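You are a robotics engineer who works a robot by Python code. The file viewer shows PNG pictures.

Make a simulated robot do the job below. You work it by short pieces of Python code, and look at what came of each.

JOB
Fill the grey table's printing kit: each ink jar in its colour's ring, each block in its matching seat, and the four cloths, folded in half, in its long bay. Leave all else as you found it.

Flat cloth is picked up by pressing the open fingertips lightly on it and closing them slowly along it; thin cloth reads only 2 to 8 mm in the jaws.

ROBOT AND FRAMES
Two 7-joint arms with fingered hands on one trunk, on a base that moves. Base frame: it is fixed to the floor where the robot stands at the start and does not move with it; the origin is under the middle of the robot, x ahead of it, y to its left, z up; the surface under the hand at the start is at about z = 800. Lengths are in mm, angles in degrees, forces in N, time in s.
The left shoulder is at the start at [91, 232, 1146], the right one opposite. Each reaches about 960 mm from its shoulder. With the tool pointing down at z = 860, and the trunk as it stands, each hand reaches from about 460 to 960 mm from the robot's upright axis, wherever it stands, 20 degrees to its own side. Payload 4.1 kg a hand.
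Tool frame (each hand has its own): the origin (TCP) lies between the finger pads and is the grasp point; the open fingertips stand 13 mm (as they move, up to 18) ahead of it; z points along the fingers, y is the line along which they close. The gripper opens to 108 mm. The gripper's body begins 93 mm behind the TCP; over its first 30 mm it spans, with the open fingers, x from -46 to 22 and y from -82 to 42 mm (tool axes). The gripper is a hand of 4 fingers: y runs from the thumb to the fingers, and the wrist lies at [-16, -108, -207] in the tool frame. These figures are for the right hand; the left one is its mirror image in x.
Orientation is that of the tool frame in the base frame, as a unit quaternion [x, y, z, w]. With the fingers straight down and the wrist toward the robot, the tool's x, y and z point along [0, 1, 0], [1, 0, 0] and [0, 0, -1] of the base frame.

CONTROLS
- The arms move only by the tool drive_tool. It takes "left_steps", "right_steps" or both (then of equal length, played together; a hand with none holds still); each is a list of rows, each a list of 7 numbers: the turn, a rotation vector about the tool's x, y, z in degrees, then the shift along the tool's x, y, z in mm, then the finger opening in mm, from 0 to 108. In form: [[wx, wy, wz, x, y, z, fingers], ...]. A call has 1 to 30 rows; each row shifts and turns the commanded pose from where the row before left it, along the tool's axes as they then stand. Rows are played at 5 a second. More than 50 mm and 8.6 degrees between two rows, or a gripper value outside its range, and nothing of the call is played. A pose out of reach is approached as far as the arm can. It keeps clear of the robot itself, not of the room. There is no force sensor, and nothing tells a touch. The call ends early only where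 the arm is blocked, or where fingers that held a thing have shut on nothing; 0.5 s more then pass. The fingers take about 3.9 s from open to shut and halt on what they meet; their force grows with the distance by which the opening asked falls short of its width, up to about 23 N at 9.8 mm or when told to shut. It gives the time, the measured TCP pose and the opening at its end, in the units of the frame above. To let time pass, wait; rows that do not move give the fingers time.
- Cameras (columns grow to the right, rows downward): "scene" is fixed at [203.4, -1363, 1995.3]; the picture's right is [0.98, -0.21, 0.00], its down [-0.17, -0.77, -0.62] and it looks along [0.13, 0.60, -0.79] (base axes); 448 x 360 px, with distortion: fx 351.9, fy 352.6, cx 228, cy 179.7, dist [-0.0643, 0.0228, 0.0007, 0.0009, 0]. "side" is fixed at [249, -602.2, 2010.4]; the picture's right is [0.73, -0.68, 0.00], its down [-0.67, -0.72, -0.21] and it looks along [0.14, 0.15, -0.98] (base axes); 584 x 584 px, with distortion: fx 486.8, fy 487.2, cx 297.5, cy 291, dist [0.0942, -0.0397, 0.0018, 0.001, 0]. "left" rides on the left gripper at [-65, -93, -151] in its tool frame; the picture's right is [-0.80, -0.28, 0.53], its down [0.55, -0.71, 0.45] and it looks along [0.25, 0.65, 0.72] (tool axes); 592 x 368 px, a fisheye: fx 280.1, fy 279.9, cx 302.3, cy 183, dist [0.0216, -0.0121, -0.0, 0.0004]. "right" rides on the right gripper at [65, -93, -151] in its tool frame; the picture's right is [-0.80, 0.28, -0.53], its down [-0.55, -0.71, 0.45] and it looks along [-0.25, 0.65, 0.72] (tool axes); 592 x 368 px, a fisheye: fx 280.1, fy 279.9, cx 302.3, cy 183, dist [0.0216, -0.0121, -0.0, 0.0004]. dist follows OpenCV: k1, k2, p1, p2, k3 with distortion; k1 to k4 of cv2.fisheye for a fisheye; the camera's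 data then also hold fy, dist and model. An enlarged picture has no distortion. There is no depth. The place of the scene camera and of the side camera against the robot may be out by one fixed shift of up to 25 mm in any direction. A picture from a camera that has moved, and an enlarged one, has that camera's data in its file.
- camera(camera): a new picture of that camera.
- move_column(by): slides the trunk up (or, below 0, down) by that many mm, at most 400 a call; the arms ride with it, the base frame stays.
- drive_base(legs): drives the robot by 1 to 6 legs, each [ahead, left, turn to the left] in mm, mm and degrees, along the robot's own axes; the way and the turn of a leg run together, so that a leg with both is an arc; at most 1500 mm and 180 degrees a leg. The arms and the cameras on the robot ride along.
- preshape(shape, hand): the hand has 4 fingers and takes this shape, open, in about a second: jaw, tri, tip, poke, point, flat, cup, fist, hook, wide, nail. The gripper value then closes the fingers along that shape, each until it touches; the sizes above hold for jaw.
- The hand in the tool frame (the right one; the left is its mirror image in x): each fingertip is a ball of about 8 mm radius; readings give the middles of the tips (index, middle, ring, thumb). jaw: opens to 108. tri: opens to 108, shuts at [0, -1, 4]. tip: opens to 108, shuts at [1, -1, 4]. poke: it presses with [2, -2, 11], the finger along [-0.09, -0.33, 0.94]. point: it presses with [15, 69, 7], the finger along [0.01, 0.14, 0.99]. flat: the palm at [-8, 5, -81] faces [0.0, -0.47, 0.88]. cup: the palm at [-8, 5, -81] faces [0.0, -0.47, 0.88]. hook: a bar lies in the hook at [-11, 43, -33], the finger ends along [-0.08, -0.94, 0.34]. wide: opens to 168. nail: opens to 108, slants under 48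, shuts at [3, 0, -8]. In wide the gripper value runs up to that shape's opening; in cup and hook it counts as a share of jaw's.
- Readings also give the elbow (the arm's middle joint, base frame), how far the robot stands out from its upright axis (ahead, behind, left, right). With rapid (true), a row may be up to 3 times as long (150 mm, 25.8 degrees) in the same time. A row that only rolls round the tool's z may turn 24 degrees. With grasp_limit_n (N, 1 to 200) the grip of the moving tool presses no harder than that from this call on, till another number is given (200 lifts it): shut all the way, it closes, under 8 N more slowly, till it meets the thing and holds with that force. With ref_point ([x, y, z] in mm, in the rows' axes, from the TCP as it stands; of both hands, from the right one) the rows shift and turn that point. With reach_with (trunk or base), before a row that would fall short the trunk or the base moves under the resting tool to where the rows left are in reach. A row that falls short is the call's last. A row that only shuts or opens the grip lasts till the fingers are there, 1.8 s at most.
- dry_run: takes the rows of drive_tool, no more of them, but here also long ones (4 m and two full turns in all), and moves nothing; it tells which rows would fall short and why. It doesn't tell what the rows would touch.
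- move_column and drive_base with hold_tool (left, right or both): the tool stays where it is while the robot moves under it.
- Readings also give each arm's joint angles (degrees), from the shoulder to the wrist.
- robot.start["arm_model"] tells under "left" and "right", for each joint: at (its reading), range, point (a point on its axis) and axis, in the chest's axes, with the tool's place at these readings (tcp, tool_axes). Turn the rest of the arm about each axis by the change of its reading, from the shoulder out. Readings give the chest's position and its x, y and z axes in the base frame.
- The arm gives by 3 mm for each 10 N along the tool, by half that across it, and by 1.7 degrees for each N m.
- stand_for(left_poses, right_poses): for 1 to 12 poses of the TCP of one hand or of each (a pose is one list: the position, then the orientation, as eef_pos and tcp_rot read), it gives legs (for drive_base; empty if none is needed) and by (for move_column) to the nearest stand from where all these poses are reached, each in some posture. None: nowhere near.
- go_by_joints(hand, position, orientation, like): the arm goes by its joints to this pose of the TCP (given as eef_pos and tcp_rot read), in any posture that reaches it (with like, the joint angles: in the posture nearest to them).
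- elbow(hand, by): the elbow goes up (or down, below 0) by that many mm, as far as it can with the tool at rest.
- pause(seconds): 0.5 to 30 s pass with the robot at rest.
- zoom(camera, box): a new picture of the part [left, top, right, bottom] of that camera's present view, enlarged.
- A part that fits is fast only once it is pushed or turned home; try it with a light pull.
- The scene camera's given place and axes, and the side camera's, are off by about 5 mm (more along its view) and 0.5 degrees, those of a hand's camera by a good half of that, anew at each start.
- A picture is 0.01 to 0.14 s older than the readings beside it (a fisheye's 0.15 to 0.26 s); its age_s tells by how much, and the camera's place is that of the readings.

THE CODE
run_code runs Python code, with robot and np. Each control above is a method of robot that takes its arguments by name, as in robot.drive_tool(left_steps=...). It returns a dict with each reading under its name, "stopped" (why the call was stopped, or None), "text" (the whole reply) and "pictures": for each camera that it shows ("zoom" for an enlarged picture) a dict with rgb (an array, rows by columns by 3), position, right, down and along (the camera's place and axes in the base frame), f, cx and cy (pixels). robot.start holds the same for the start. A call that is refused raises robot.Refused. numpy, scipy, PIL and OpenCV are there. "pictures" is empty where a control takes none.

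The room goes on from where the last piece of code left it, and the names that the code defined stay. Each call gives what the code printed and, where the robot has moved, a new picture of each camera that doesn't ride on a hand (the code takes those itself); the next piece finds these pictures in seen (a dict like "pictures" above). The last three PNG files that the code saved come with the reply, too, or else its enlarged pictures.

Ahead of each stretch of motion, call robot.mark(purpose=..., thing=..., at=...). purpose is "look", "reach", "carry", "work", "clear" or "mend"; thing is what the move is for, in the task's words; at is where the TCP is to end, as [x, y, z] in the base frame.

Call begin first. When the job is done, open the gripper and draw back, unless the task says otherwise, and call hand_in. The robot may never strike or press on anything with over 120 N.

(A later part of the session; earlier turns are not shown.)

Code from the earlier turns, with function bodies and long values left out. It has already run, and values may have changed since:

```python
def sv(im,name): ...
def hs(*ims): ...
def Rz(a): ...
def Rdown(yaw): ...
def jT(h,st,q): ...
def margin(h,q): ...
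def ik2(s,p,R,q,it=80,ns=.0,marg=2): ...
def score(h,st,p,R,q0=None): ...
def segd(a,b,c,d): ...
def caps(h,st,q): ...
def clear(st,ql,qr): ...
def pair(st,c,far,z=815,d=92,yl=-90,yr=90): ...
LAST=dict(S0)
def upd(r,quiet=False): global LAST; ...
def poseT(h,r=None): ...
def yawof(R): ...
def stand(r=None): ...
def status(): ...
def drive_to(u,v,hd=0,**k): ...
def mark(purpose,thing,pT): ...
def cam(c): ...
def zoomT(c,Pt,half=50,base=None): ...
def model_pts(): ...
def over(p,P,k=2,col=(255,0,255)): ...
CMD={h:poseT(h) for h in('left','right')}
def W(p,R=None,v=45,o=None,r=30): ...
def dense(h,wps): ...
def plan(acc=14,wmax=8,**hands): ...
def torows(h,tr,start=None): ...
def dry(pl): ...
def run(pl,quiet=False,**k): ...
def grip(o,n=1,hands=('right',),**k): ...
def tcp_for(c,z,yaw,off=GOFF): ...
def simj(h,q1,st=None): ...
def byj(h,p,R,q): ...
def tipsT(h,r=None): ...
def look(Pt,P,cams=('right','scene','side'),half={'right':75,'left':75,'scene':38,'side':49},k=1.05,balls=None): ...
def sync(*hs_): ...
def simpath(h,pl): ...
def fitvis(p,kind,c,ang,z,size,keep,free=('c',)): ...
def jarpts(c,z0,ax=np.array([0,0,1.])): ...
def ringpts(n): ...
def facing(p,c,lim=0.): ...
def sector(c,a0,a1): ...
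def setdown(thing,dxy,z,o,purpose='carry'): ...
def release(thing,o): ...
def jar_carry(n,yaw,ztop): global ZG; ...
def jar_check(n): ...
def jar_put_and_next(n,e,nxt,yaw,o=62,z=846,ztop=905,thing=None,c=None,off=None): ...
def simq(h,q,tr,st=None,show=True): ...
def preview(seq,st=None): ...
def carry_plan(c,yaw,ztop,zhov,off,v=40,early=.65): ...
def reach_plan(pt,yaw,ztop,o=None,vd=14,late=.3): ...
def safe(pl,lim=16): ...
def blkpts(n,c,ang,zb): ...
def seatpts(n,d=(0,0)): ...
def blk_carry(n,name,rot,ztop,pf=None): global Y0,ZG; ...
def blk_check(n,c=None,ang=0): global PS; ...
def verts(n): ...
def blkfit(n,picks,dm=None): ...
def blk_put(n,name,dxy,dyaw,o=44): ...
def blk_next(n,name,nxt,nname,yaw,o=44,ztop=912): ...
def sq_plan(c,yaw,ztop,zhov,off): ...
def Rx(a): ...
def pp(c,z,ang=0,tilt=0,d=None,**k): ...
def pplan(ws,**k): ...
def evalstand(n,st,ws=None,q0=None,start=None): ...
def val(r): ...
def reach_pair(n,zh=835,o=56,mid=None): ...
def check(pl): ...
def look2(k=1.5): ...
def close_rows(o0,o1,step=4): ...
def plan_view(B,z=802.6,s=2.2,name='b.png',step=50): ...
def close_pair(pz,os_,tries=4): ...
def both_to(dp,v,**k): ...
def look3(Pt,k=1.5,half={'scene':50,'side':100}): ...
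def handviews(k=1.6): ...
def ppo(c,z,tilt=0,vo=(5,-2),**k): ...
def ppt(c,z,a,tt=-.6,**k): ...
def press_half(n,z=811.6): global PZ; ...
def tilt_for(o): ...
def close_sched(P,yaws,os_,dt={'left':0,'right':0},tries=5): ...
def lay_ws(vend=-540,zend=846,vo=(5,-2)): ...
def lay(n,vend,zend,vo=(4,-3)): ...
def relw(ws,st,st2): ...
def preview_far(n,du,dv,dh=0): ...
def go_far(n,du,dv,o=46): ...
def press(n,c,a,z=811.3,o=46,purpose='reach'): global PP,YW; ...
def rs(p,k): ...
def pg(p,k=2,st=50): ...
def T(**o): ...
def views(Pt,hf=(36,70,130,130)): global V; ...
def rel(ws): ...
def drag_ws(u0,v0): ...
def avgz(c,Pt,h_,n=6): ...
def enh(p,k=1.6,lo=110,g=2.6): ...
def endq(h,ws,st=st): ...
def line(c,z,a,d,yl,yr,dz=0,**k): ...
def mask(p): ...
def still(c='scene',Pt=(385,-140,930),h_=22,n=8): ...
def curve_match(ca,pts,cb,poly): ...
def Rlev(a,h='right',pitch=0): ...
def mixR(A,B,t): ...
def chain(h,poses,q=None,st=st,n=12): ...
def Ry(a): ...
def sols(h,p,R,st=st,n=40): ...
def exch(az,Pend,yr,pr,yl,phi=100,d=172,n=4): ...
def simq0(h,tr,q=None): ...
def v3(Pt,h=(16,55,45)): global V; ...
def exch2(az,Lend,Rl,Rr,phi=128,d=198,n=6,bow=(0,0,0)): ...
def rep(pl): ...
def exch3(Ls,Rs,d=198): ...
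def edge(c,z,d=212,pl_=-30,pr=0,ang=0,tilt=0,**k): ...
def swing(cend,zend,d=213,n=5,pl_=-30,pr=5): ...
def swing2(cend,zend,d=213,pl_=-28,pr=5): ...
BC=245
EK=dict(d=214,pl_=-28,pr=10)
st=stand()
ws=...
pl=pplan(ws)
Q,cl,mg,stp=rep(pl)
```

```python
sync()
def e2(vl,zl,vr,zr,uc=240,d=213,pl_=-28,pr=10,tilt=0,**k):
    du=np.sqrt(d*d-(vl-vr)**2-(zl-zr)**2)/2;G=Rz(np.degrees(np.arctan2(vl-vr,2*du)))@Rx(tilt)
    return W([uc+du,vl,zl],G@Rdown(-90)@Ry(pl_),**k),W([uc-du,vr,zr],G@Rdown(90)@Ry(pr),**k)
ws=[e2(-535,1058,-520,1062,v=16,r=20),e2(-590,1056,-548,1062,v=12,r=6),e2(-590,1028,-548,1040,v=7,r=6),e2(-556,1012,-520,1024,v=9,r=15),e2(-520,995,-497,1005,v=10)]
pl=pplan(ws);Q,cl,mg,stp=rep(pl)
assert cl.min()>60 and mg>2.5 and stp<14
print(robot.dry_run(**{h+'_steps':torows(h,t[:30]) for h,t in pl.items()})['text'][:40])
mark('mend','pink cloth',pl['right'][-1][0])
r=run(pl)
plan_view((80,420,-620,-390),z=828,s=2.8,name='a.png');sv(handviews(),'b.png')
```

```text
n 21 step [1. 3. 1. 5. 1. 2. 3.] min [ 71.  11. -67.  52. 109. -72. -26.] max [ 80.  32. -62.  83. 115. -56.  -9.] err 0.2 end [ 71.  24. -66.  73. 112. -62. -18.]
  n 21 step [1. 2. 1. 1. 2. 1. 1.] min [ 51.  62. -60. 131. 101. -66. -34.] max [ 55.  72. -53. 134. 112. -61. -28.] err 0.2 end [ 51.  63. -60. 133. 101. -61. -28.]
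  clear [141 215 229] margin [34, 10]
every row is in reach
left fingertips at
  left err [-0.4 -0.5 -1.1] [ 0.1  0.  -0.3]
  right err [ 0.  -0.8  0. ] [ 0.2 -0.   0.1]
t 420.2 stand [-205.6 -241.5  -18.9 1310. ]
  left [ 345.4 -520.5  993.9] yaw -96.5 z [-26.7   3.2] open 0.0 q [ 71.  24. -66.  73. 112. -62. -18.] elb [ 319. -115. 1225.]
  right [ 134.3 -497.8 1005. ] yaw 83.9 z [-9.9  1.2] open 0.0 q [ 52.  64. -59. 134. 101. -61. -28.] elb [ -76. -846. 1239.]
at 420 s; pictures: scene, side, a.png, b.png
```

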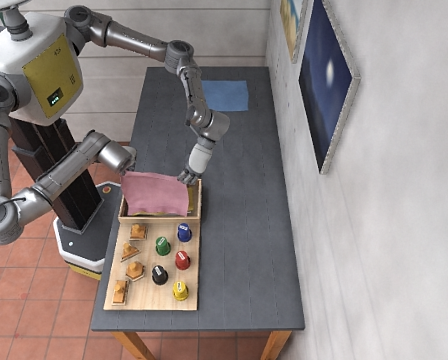

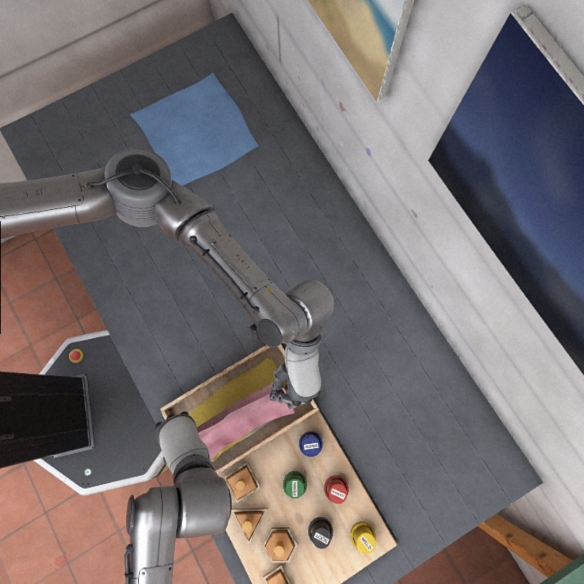

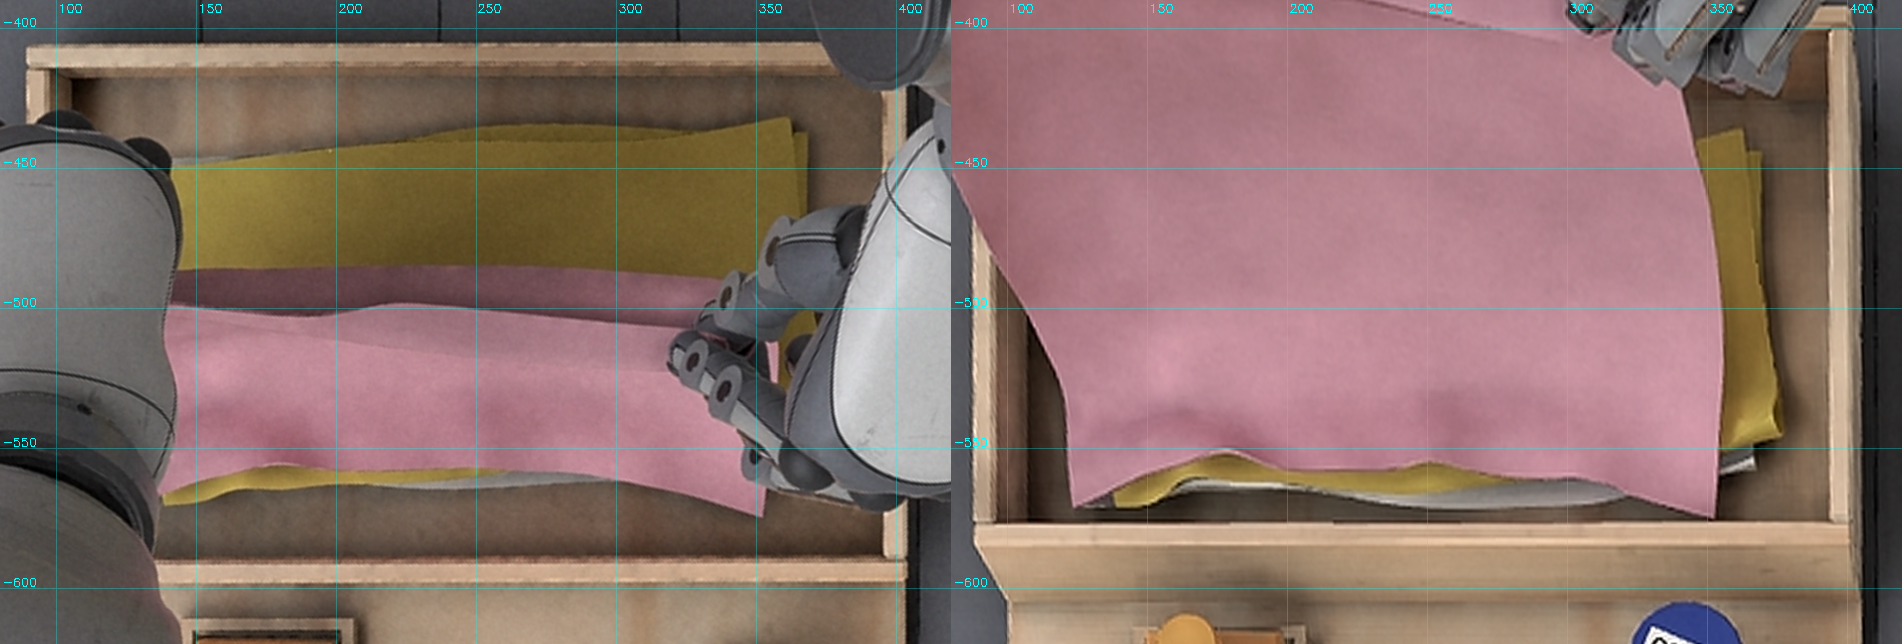

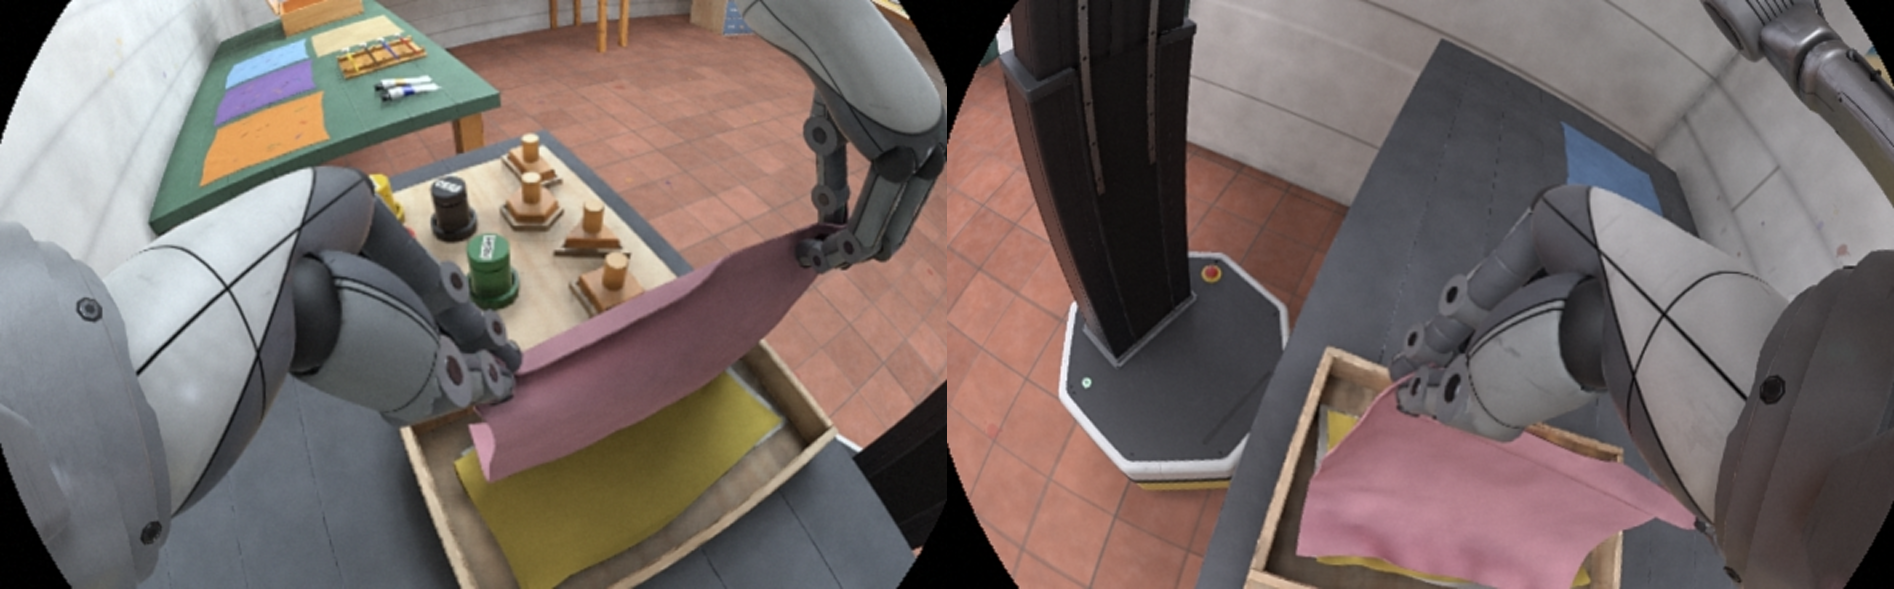

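```python
sync()
ws=[e2(-476,950,-468,954,v=14,r=25),e2(-482,914,-479,916,v=12,r=20),e2(-525,882,-523,882,v=11)]
pl=pplan(ws);Q,cl,mg,stp=rep(pl)
assert cl.min()>60 and mg>2.5 and stp<14
mark('work','pink cloth',pl['right'][-1][0])
r=run(pl)
plan_view((80,420,-620,-390),z=830,s=2.8,name='a.png');sv(handviews(),'b.png')
```

```text
n 14 step [1. 2. 0. 3. 1. 1. 1.] min [ 63.  19. -69.  64. 107. -62. -23.] max [ 71.  30. -66.  80. 112. -54. -16.] err 0.3 end [ 64.  19. -69.  64. 107. -55. -23.]
  n 14 step [1. 1. 1. 1. 2. 0. 2.] min [ 44.  56. -67. 121.  93. -61. -46.] max [ 52.  64. -59. 134. 101. -60. -28.] err 0.2 end [ 44.  58. -67. 121.  95. -60. -46.]
  clear [143 206 236] margin [42, 10]
  left err [ 0.5 -0.   0.1] [-0.1  0.  -0. ]
  right err [0.6 0.4 0.4] [ 0.2 -0.3 -0.1]
t 423.5 stand [-205.6 -241.5  -18.9 1310.1]
  left [ 347.  -525.   882.1] yaw -90.6 z [-26.9   0.2] open 0.0 q [ 64.  19. -68.  64. 106. -55. -23.] elb [ 293. -130. 1163.]
  right [ 134.1 -522.6  882.4] yaw 89.4 z [-9.7  0.3] open 0.0 q [ 44.  58. -66. 121.  95. -60. -46.] elb [ -84. -829. 1179.]
at 424 s; pictures: scene, side, a.png, b.png
```

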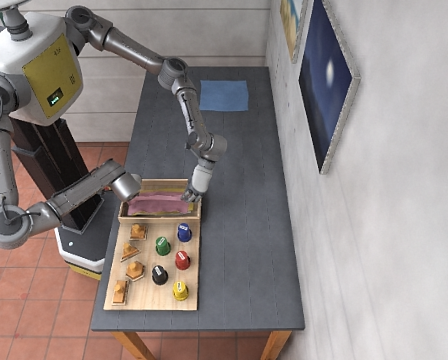

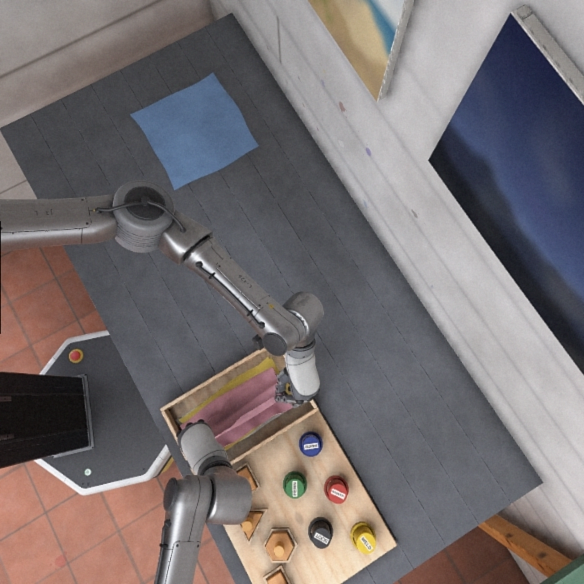

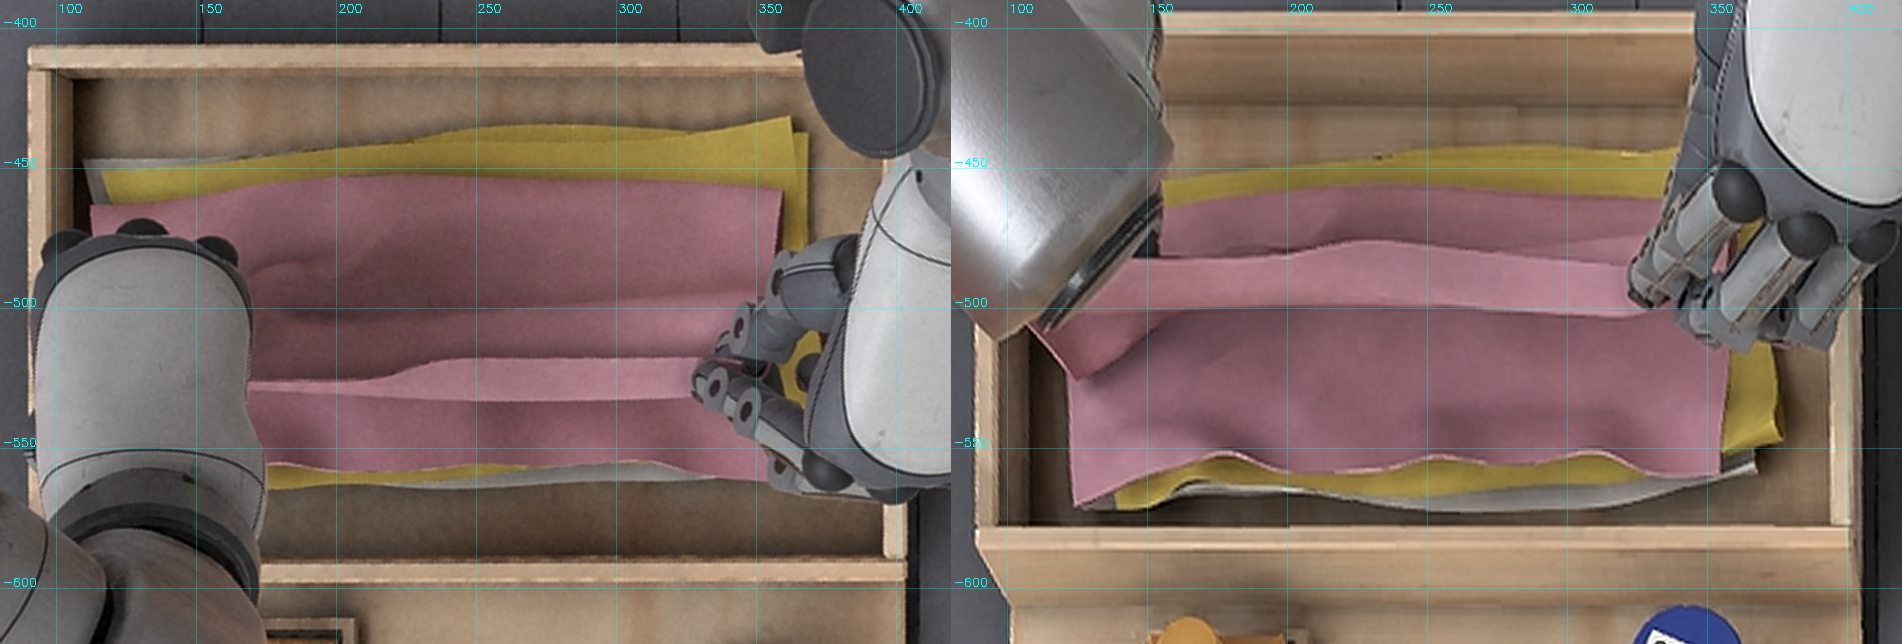

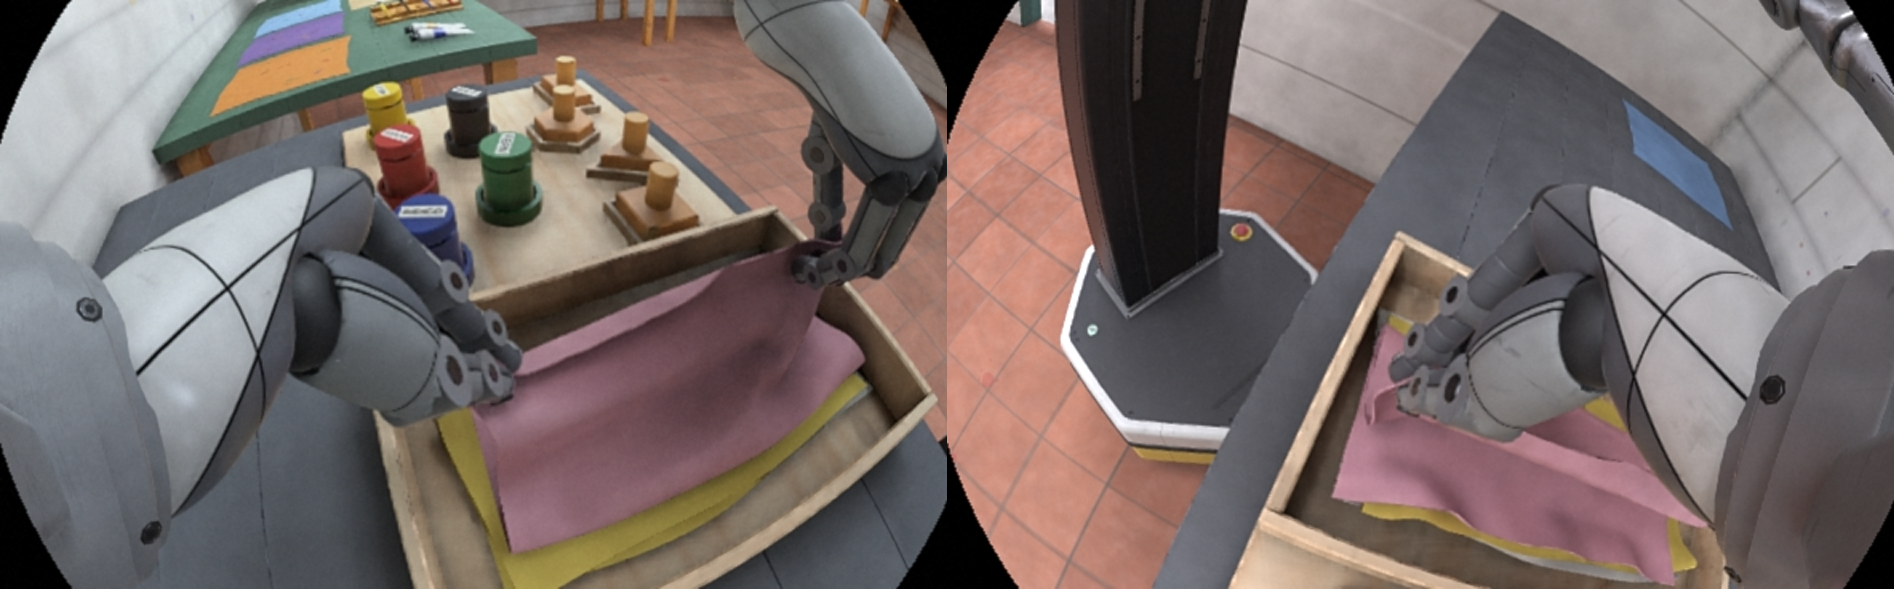

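```python
sync()
ws=[e2(-485,938,-485,940,v=16,r=20),e2(-466,953,-466,955,v=10,r=8),e2(-453,937,-454,939,v=8,r=8),e2(-480,910,-480,912,v=12,r=20),e2(-524,878,-526,878,v=11,r=10),e2(-540,864,-544,860,v=8)]
pl=pplan(ws);Q,cl,mg,stp=rep(pl)
assert cl.min()>60 and mg>2.5 and stp<14
mark('work','pink cloth',pl['right'][-1][0])
r=run(pl);print(tipsT('left'),tipsT('right'))
plan_view((80,420,-620,-390),z=830,s=2.8,name='a.png');sv(handviews(),'b.png')
```

```text
n 21 step [1. 3. 0. 4. 0. 0. 2.] min [ 62.  15. -69.  58. 106. -55. -24.] max [ 64.  33. -68.  84. 107. -54. -13.] err 0.3 end [ 63.  15. -68.  58. 106. -54. -24.]
  n 21 step [1. 1. 1. 2. 1. 0. 2.] min [ 42.  54. -67. 116.  92. -62. -53.] max [ 49.  58. -65. 130.  97. -60. -31.] err 0.3 end [ 42.  58. -67. 116.  97. -61. -53.]
  clear [141 201 244] margin [38, 14]
  left err [-0.4  0.3 -0.2] [ 0.1 -0.2 -0. ]
  right err [-0.5 -0.2  0.1] [-0.1  0.1 -0.2]
t 428.3 stand [-205.6 -241.5  -18.9 1310.9]
  left [ 346.1 -539.7  863.8] yaw -89.0 z [-26.7  -0.4] open 0.0 q [ 63.  15. -68.  59. 106. -54. -24.] elb [ 283. -149. 1155.]
  right [ 133.1 -544.2  860.1] yaw 90.9 z [-10.1  -0.2] open 0.0 q [ 43.  58. -67. 117.  97. -61. -52.] elb [ -87. -829. 1176.]
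[[ 335.1 -543.8  863.6]
 [ 351.2 -541.7  855.1]
 [ 370.4 -540.1  850.5]
 [ 342.9 -534.8  862.5]] [[ 122.6 -541.3  857.4]
 [ 142.1 -542.9  853.9]
 [ 159.7 -543.   854.4]
 [ 131.5 -550.3  857.6]]
at 428 s; pictures: scene, side, a.png, b.png
```

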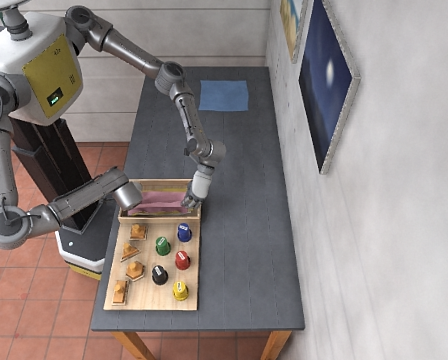

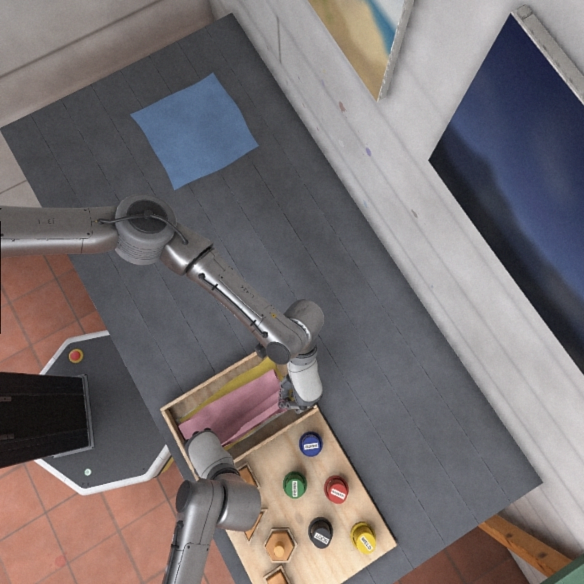

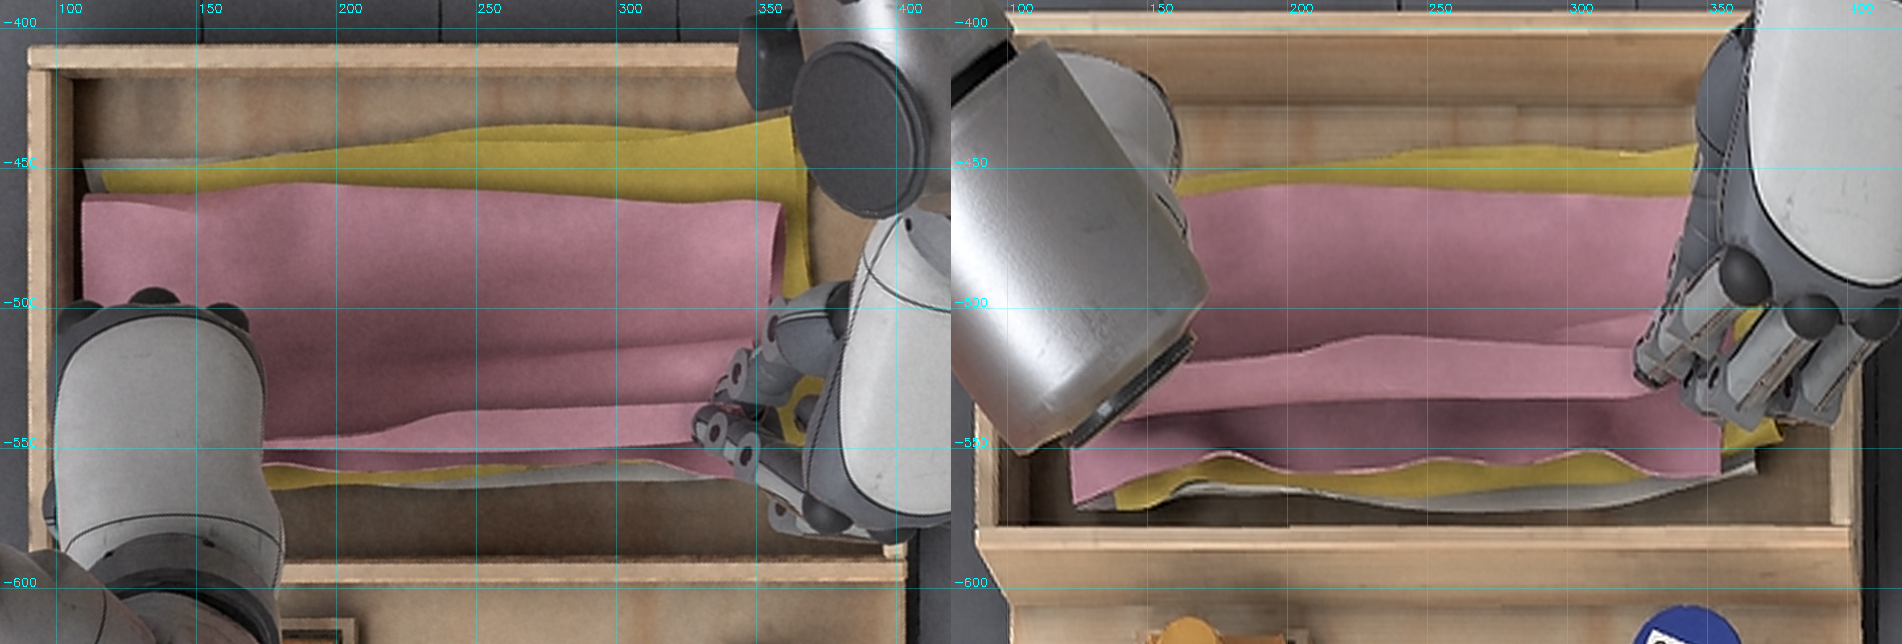

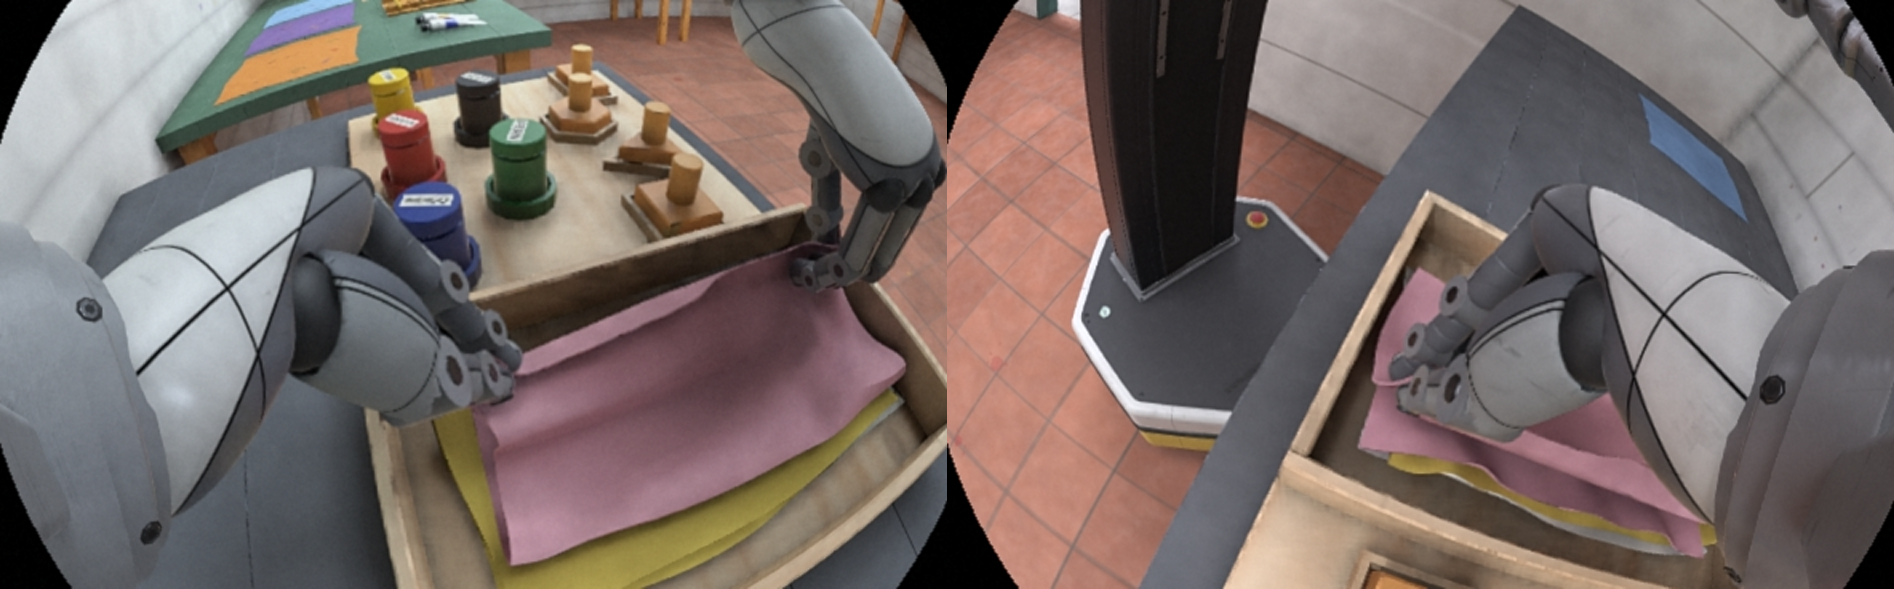

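```python
mark('clear','pink cloth',CMD['right'][0])
try: r=grip(26,hands=('left','right'),quiet=True)
except RuntimeError as e: print(e)
robot.pause(seconds=.5)
plan_view((80,420,-620,-390),z=834,s=2.8,name='a.png');sv(handviews(),'b.png');print(tipsT('left'),tipsT('right'))
```

```text
left err [2.8 3.1 0.4] [ 0.1 -0.4  0.2]
[[ 341.1 -558.6  864. ]
 [ 357.  -557.7  856.1]
 [ 374.6 -556.8  851.1]
 [ 348.2 -515.2  861.5]] [[ 122.5 -521.8  857.7]
 [ 141.5 -521.9  853.5]
 [ 158.6 -520.8  855.3]
 [ 132.6 -564.6  856.4]]
at 431 s; pictures: scene, side, a.png, b.png
```

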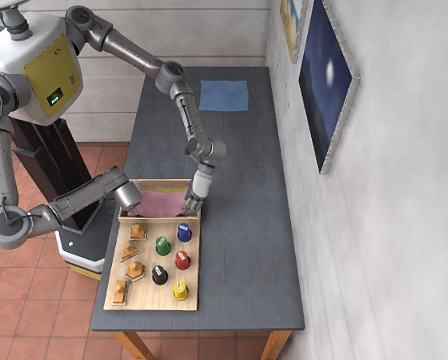

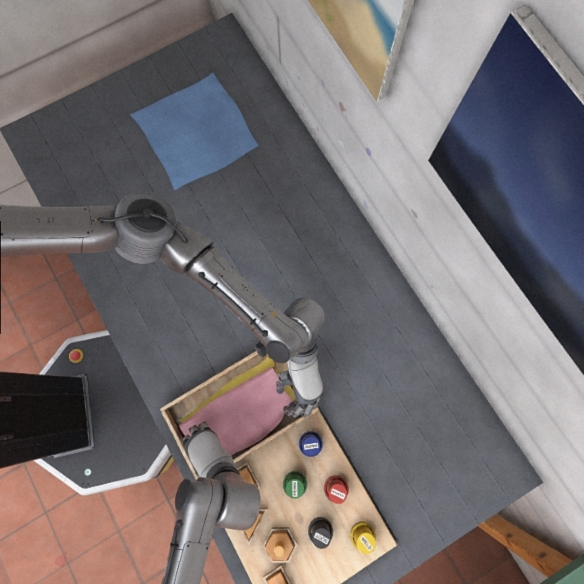

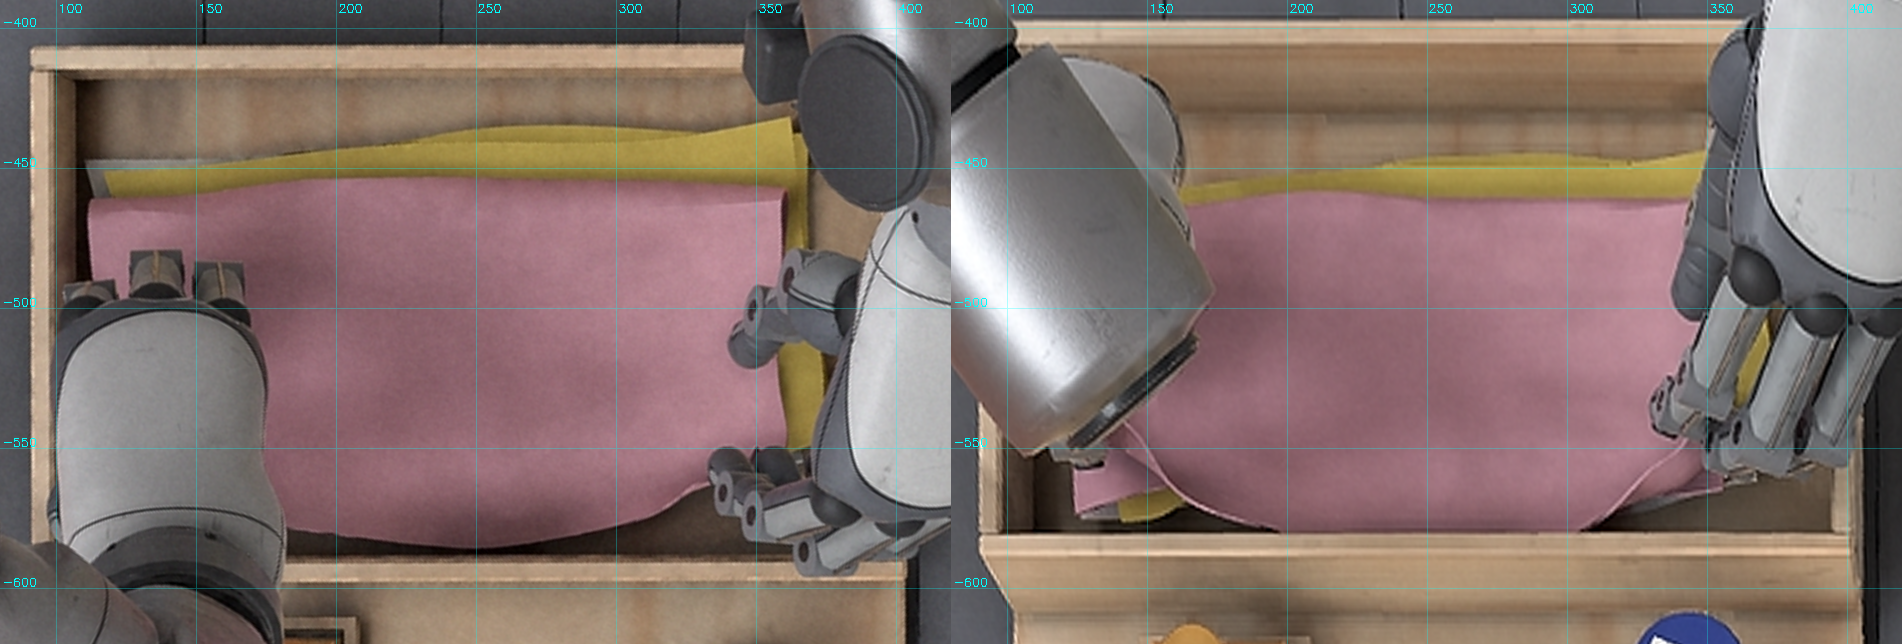

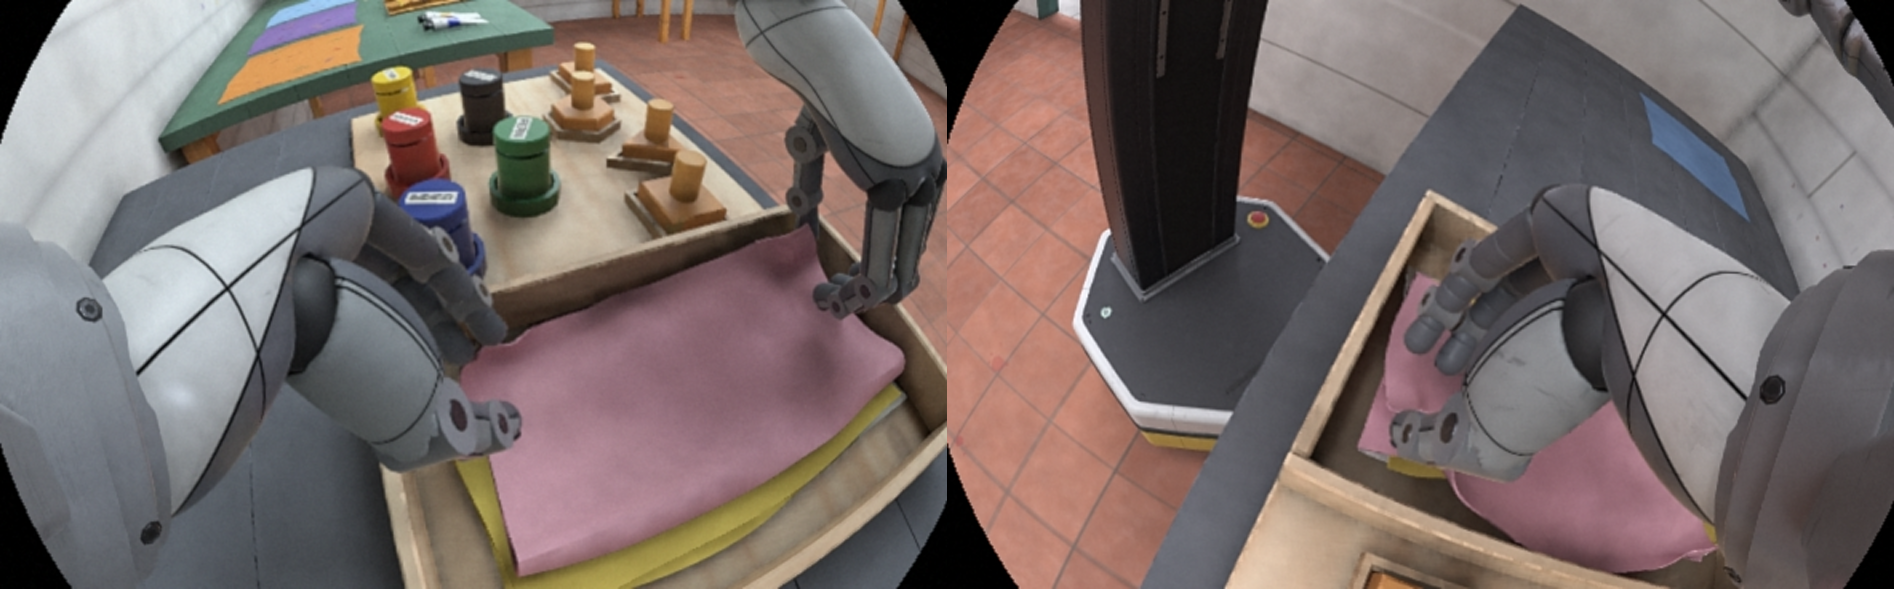

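```python
xl,Rl=CMD['left'];xr,Rr=CMD['right']
pl={'left':[(xl+[0,3,0],Rl,16),(xl+[0,2,-3],Rl,8),(xl+[0,2,-4],Rl,0),(xl+[0,2,-4],Rl,0)],'right':[(xr+[0,1,0],Rr,16),(xr+[0,1,-2],Rr,8),(xr+[0,1,-3],Rr,0),(xr+[0,1,-3],Rr,0)]}
mark('mend','pink cloth',xr)
try: r=run(pl)
except RuntimeError as e: print(e)
print(LAST['left_fingertips'],LAST['right_fingertips'])
pl_=zoomT('left',xl,55);pr_=zoomT('right',xr,55);p3=zoomT('left',xr,40)
sv(hs(pg(pl_,1.08),pg(pr_,1.08),pg(p3,1.08)),'b.png')
plan_view((80,420,-620,-390),z=834,s=2.8,name='a.png')
```

```text
left err [2.4 2.5 0.1] [ 0.1 -0.4  0.1]
  right err [-0.8  1.5 -1.1] [-0.3  0.3 -0.2]
t 431.9 stand [-205.6 -241.5  -18.9 1310.9]
  left [ 348.8 -535.5  860.1] yaw -88.8 z [-26.5  -0.5] open 0.0 q [ 63.  16. -68.  59. 105. -54. -24.] elb [ 283. -146. 1153.]
  right [ 132.7 -541.5  855.9] yaw 90.9 z [-10.3  -0.5] open 0.0 q [ 43.  57. -68. 117.  96. -61. -52.] elb [ -86. -827. 1173.]
[[-8.9, 1.9, 4.4], [9.9, 4.0, 3.9], [28.0, 4.0, 1.4], [-0.5, -9.9, 2.9]] [[8.7, 1.6, 3.5], [-10.1, 4.2, 6.7], [-26.8, 6.1, 0.1], [1.0, -9.4, 4.3]]
at 434 s; pictures: scene, side, b.png, a.png
```

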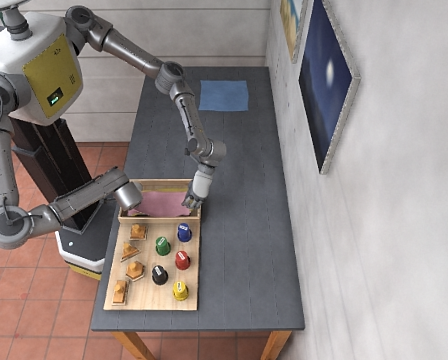

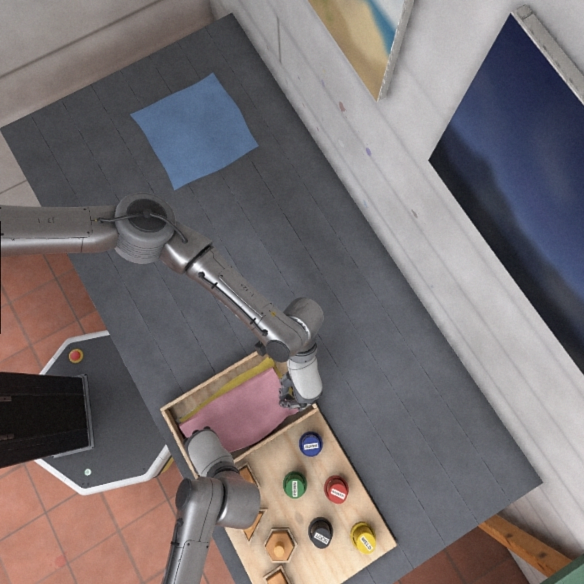

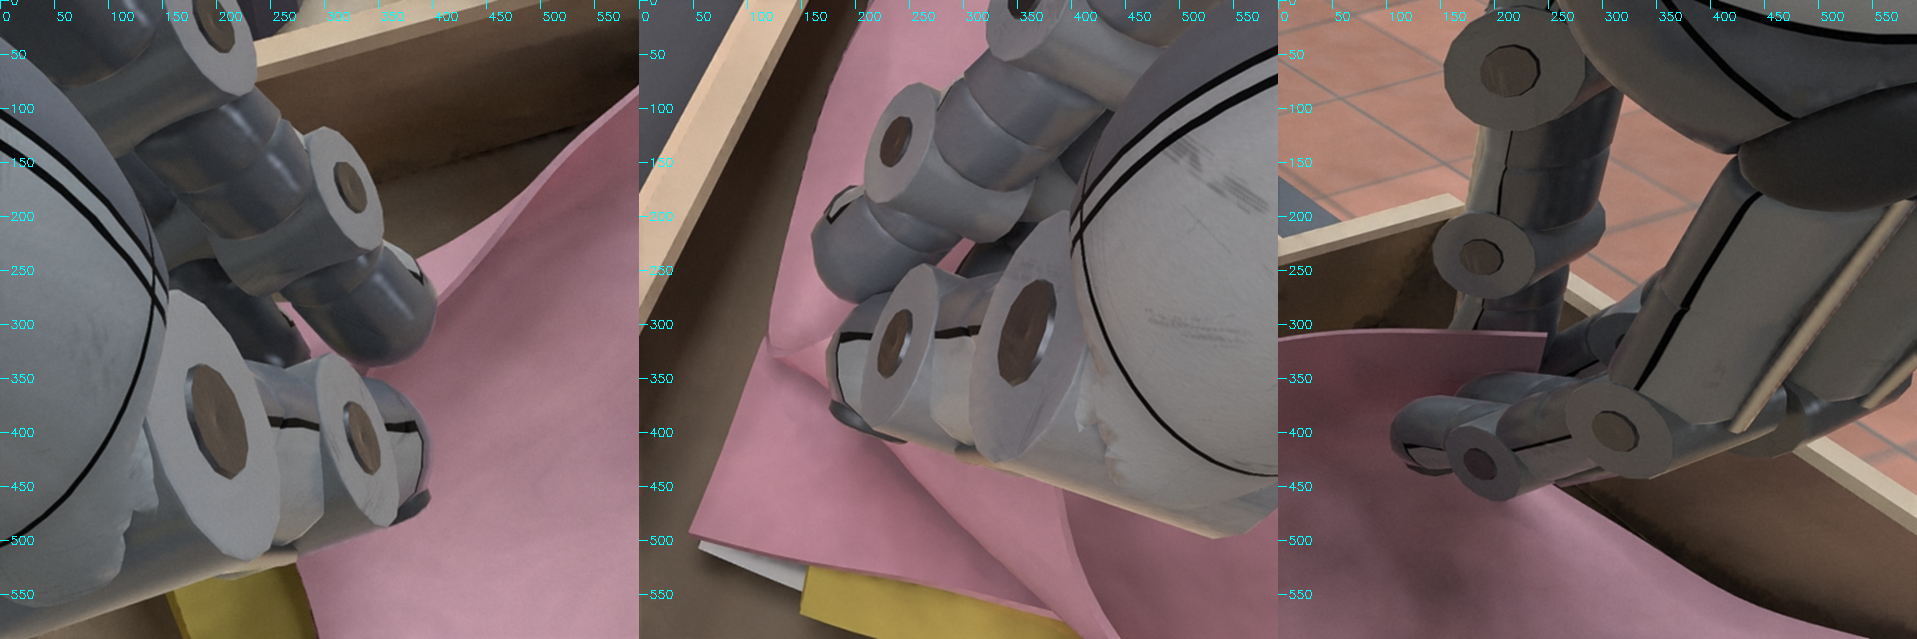

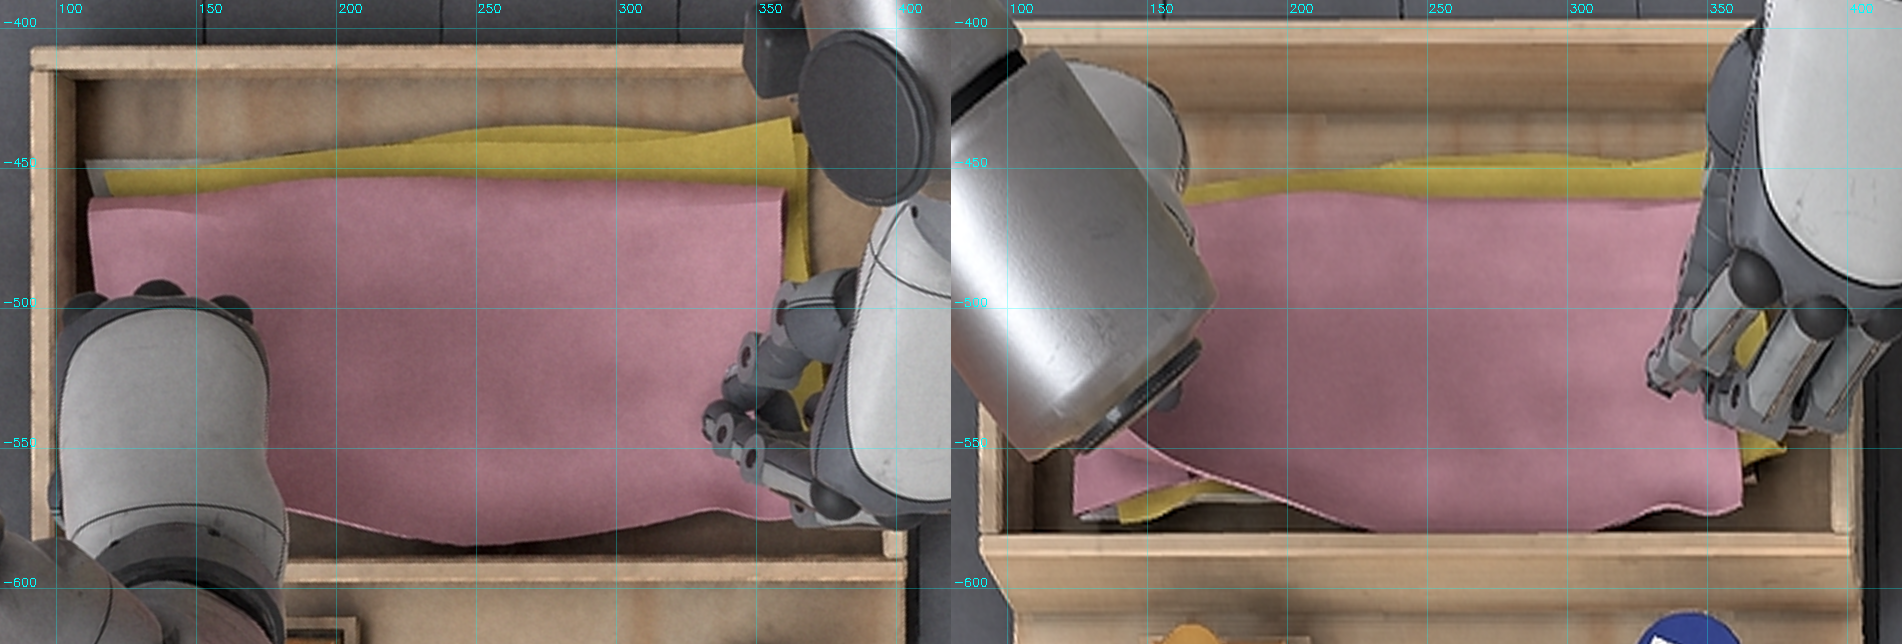

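```python
plan_view((340,650,40,340),z=802.6,s=3,name='a.png')
sync();st=stand()
def epair(c,z,a=0,d=202,tt=0,**k):
    l,r_=pp(c,z,a,d=d/2,**k);l['R']=l['R']@Rx(tt);r_['R']=r_['R']@Rx(tt);return l,r_
cb=(494,98)
for du,dv in((10,240),(10,270),(30,240),(40,200),(10,300)):
    st2=(st[0]+du,st[1]+dv)+tuple(st[2:]);R_=lambda w:relw(w,st,st2);cr=(cb[0]-du,cb[1]-dv)
    ws=[both_to([0,0,55],18,r=(15,40)),epair(((cr[0]+245)/2,(cr[1]-540)/2),915,r=80,v=36),epair(cr,862,v=42),epair(cr,812),epair((cr[0]-10,cr[1]+20),900),epair((cr[0]-60,cr[1]+20),1040),epair((330,-330),1070),epair((243,-555),1065),epair((243,-460),930),epair((243,-515),860)]
    pl=pplan(ws);Q={h:simq0(h,pl[h]) for h in pl}
    near=[i for i,t in enumerate(pl['left']) if np.linalg.norm(t[0][:2]-(cr[0]+101,cr[1]))<75]
    print(du,dv,'wall',min(clear(st2,Q['left'][i+1],Q['right'][i+1])[2] for i in near),np.array([clear(st,a_,b_) for a_,b_ in zip(Q['left'],Q['right'])]).min(0),[round(min(margin(h,q).min() for q in Q[h])) for h in Q])
```

```text
n 39 step [ 4.  7.  3. 11.  6.  4.  9.] min [ 53.  16. -84.  50.  59. -58. -74.] max [ 78.  72. -60. 110. 114. -38.  16.] err 0.3 end [ 62.  26. -84.  89.  59. -38.  11.]
  n 39 step [ 3.  8.  4. 13.  8.  2.  8.] min [ 36. -10. -72.  52.  78. -67. -52.] max [ 74.  69. -47. 136. 107. -53. -11.] err 0.1 end [ 36.  56. -63. 123.  82. -57. -48.]
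10 240 wall 94 [100 163 104] [34, 8]
  n 38 step [ 4.  6.  3. 12.  6.  4.  9.] min [ 54.  16. -84.  52.  59. -57. -70.] max [ 79.  69. -61. 110. 112. -37.  16.] err 0.2 end [ 62.  26. -84.  89.  59. -37.  11.]
  n 38 step [ 3.  7.  4. 13.  8.  2.  7.] min [ 36.  -4. -72.  59.  79. -67. -52.] max [ 72.  69. -48. 136. 107. -54. -12.] err 0.3 end [ 36.  57. -63. 123.  83. -57. -48.]
10 270 wall 92 [100 178 102] [34, 8]
  n 38 step [ 4.  6.  3. 10.  6.  4.  9.] min [ 52.  16. -84.  59.  59. -55. -68.] max [ 78.  73. -62. 110. 113. -37.  16.] err 0.1 end [ 62.  26. -84.  89.  59. -37.  11.]
  n 38 step [ 4.  7.  5. 12.  8.  3.  7.] min [ 35.  -5. -73.  63.  76. -68. -52.] max [ 72.  68. -46. 136. 106. -53.  -9.] err 0.2 end [ 35.  56. -62. 123.  82. -58. -48.]
30 240 wall 93 [100 172 123] [34, 8]
  n 40 step [4. 6. 3. 9. 6. 4. 9.] min [ 49.  16. -84.  59.  59. -55. -71.] max [ 78.  78. -60. 110. 116. -38.  16.] err 0.1 end [ 62.  26. -84.  89.  59. -38.  11.]
  n 40 step [ 3.  7.  5. 13.  8.  3.  7.] min [ 34. -10. -74.  59.  73. -69. -52.] max [ 73.  67. -45. 135. 106. -52.  -7.] err 0.1 end [ 34.  56. -61. 123.  82. -59. -48.]
40 200 wall 92 [100 158 132] [34, 9]
  n 37 step [ 4.  7.  3. 11.  6.  4.  9.] min [ 55.  16. -85.  51.  59. -55. -69.] max [ 79.  66. -62. 110. 110. -37.  17.] err 0.3 end [ 62.  26. -85.  89.  59. -37.  11.]
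  n 37 step [ 3.  7.  4. 11.  8.  2.  7.] min [ 36.  -0. -71.  62.  80. -67. -52.] max [ 72.  70. -48. 136. 107. -54. -13.] err 0.3 end [ 36.  57. -64. 123.  83. -56. -48.]
10 300 wall 95 [100 182 105] [34, 8]
at 434 s; pictures: a.png
```

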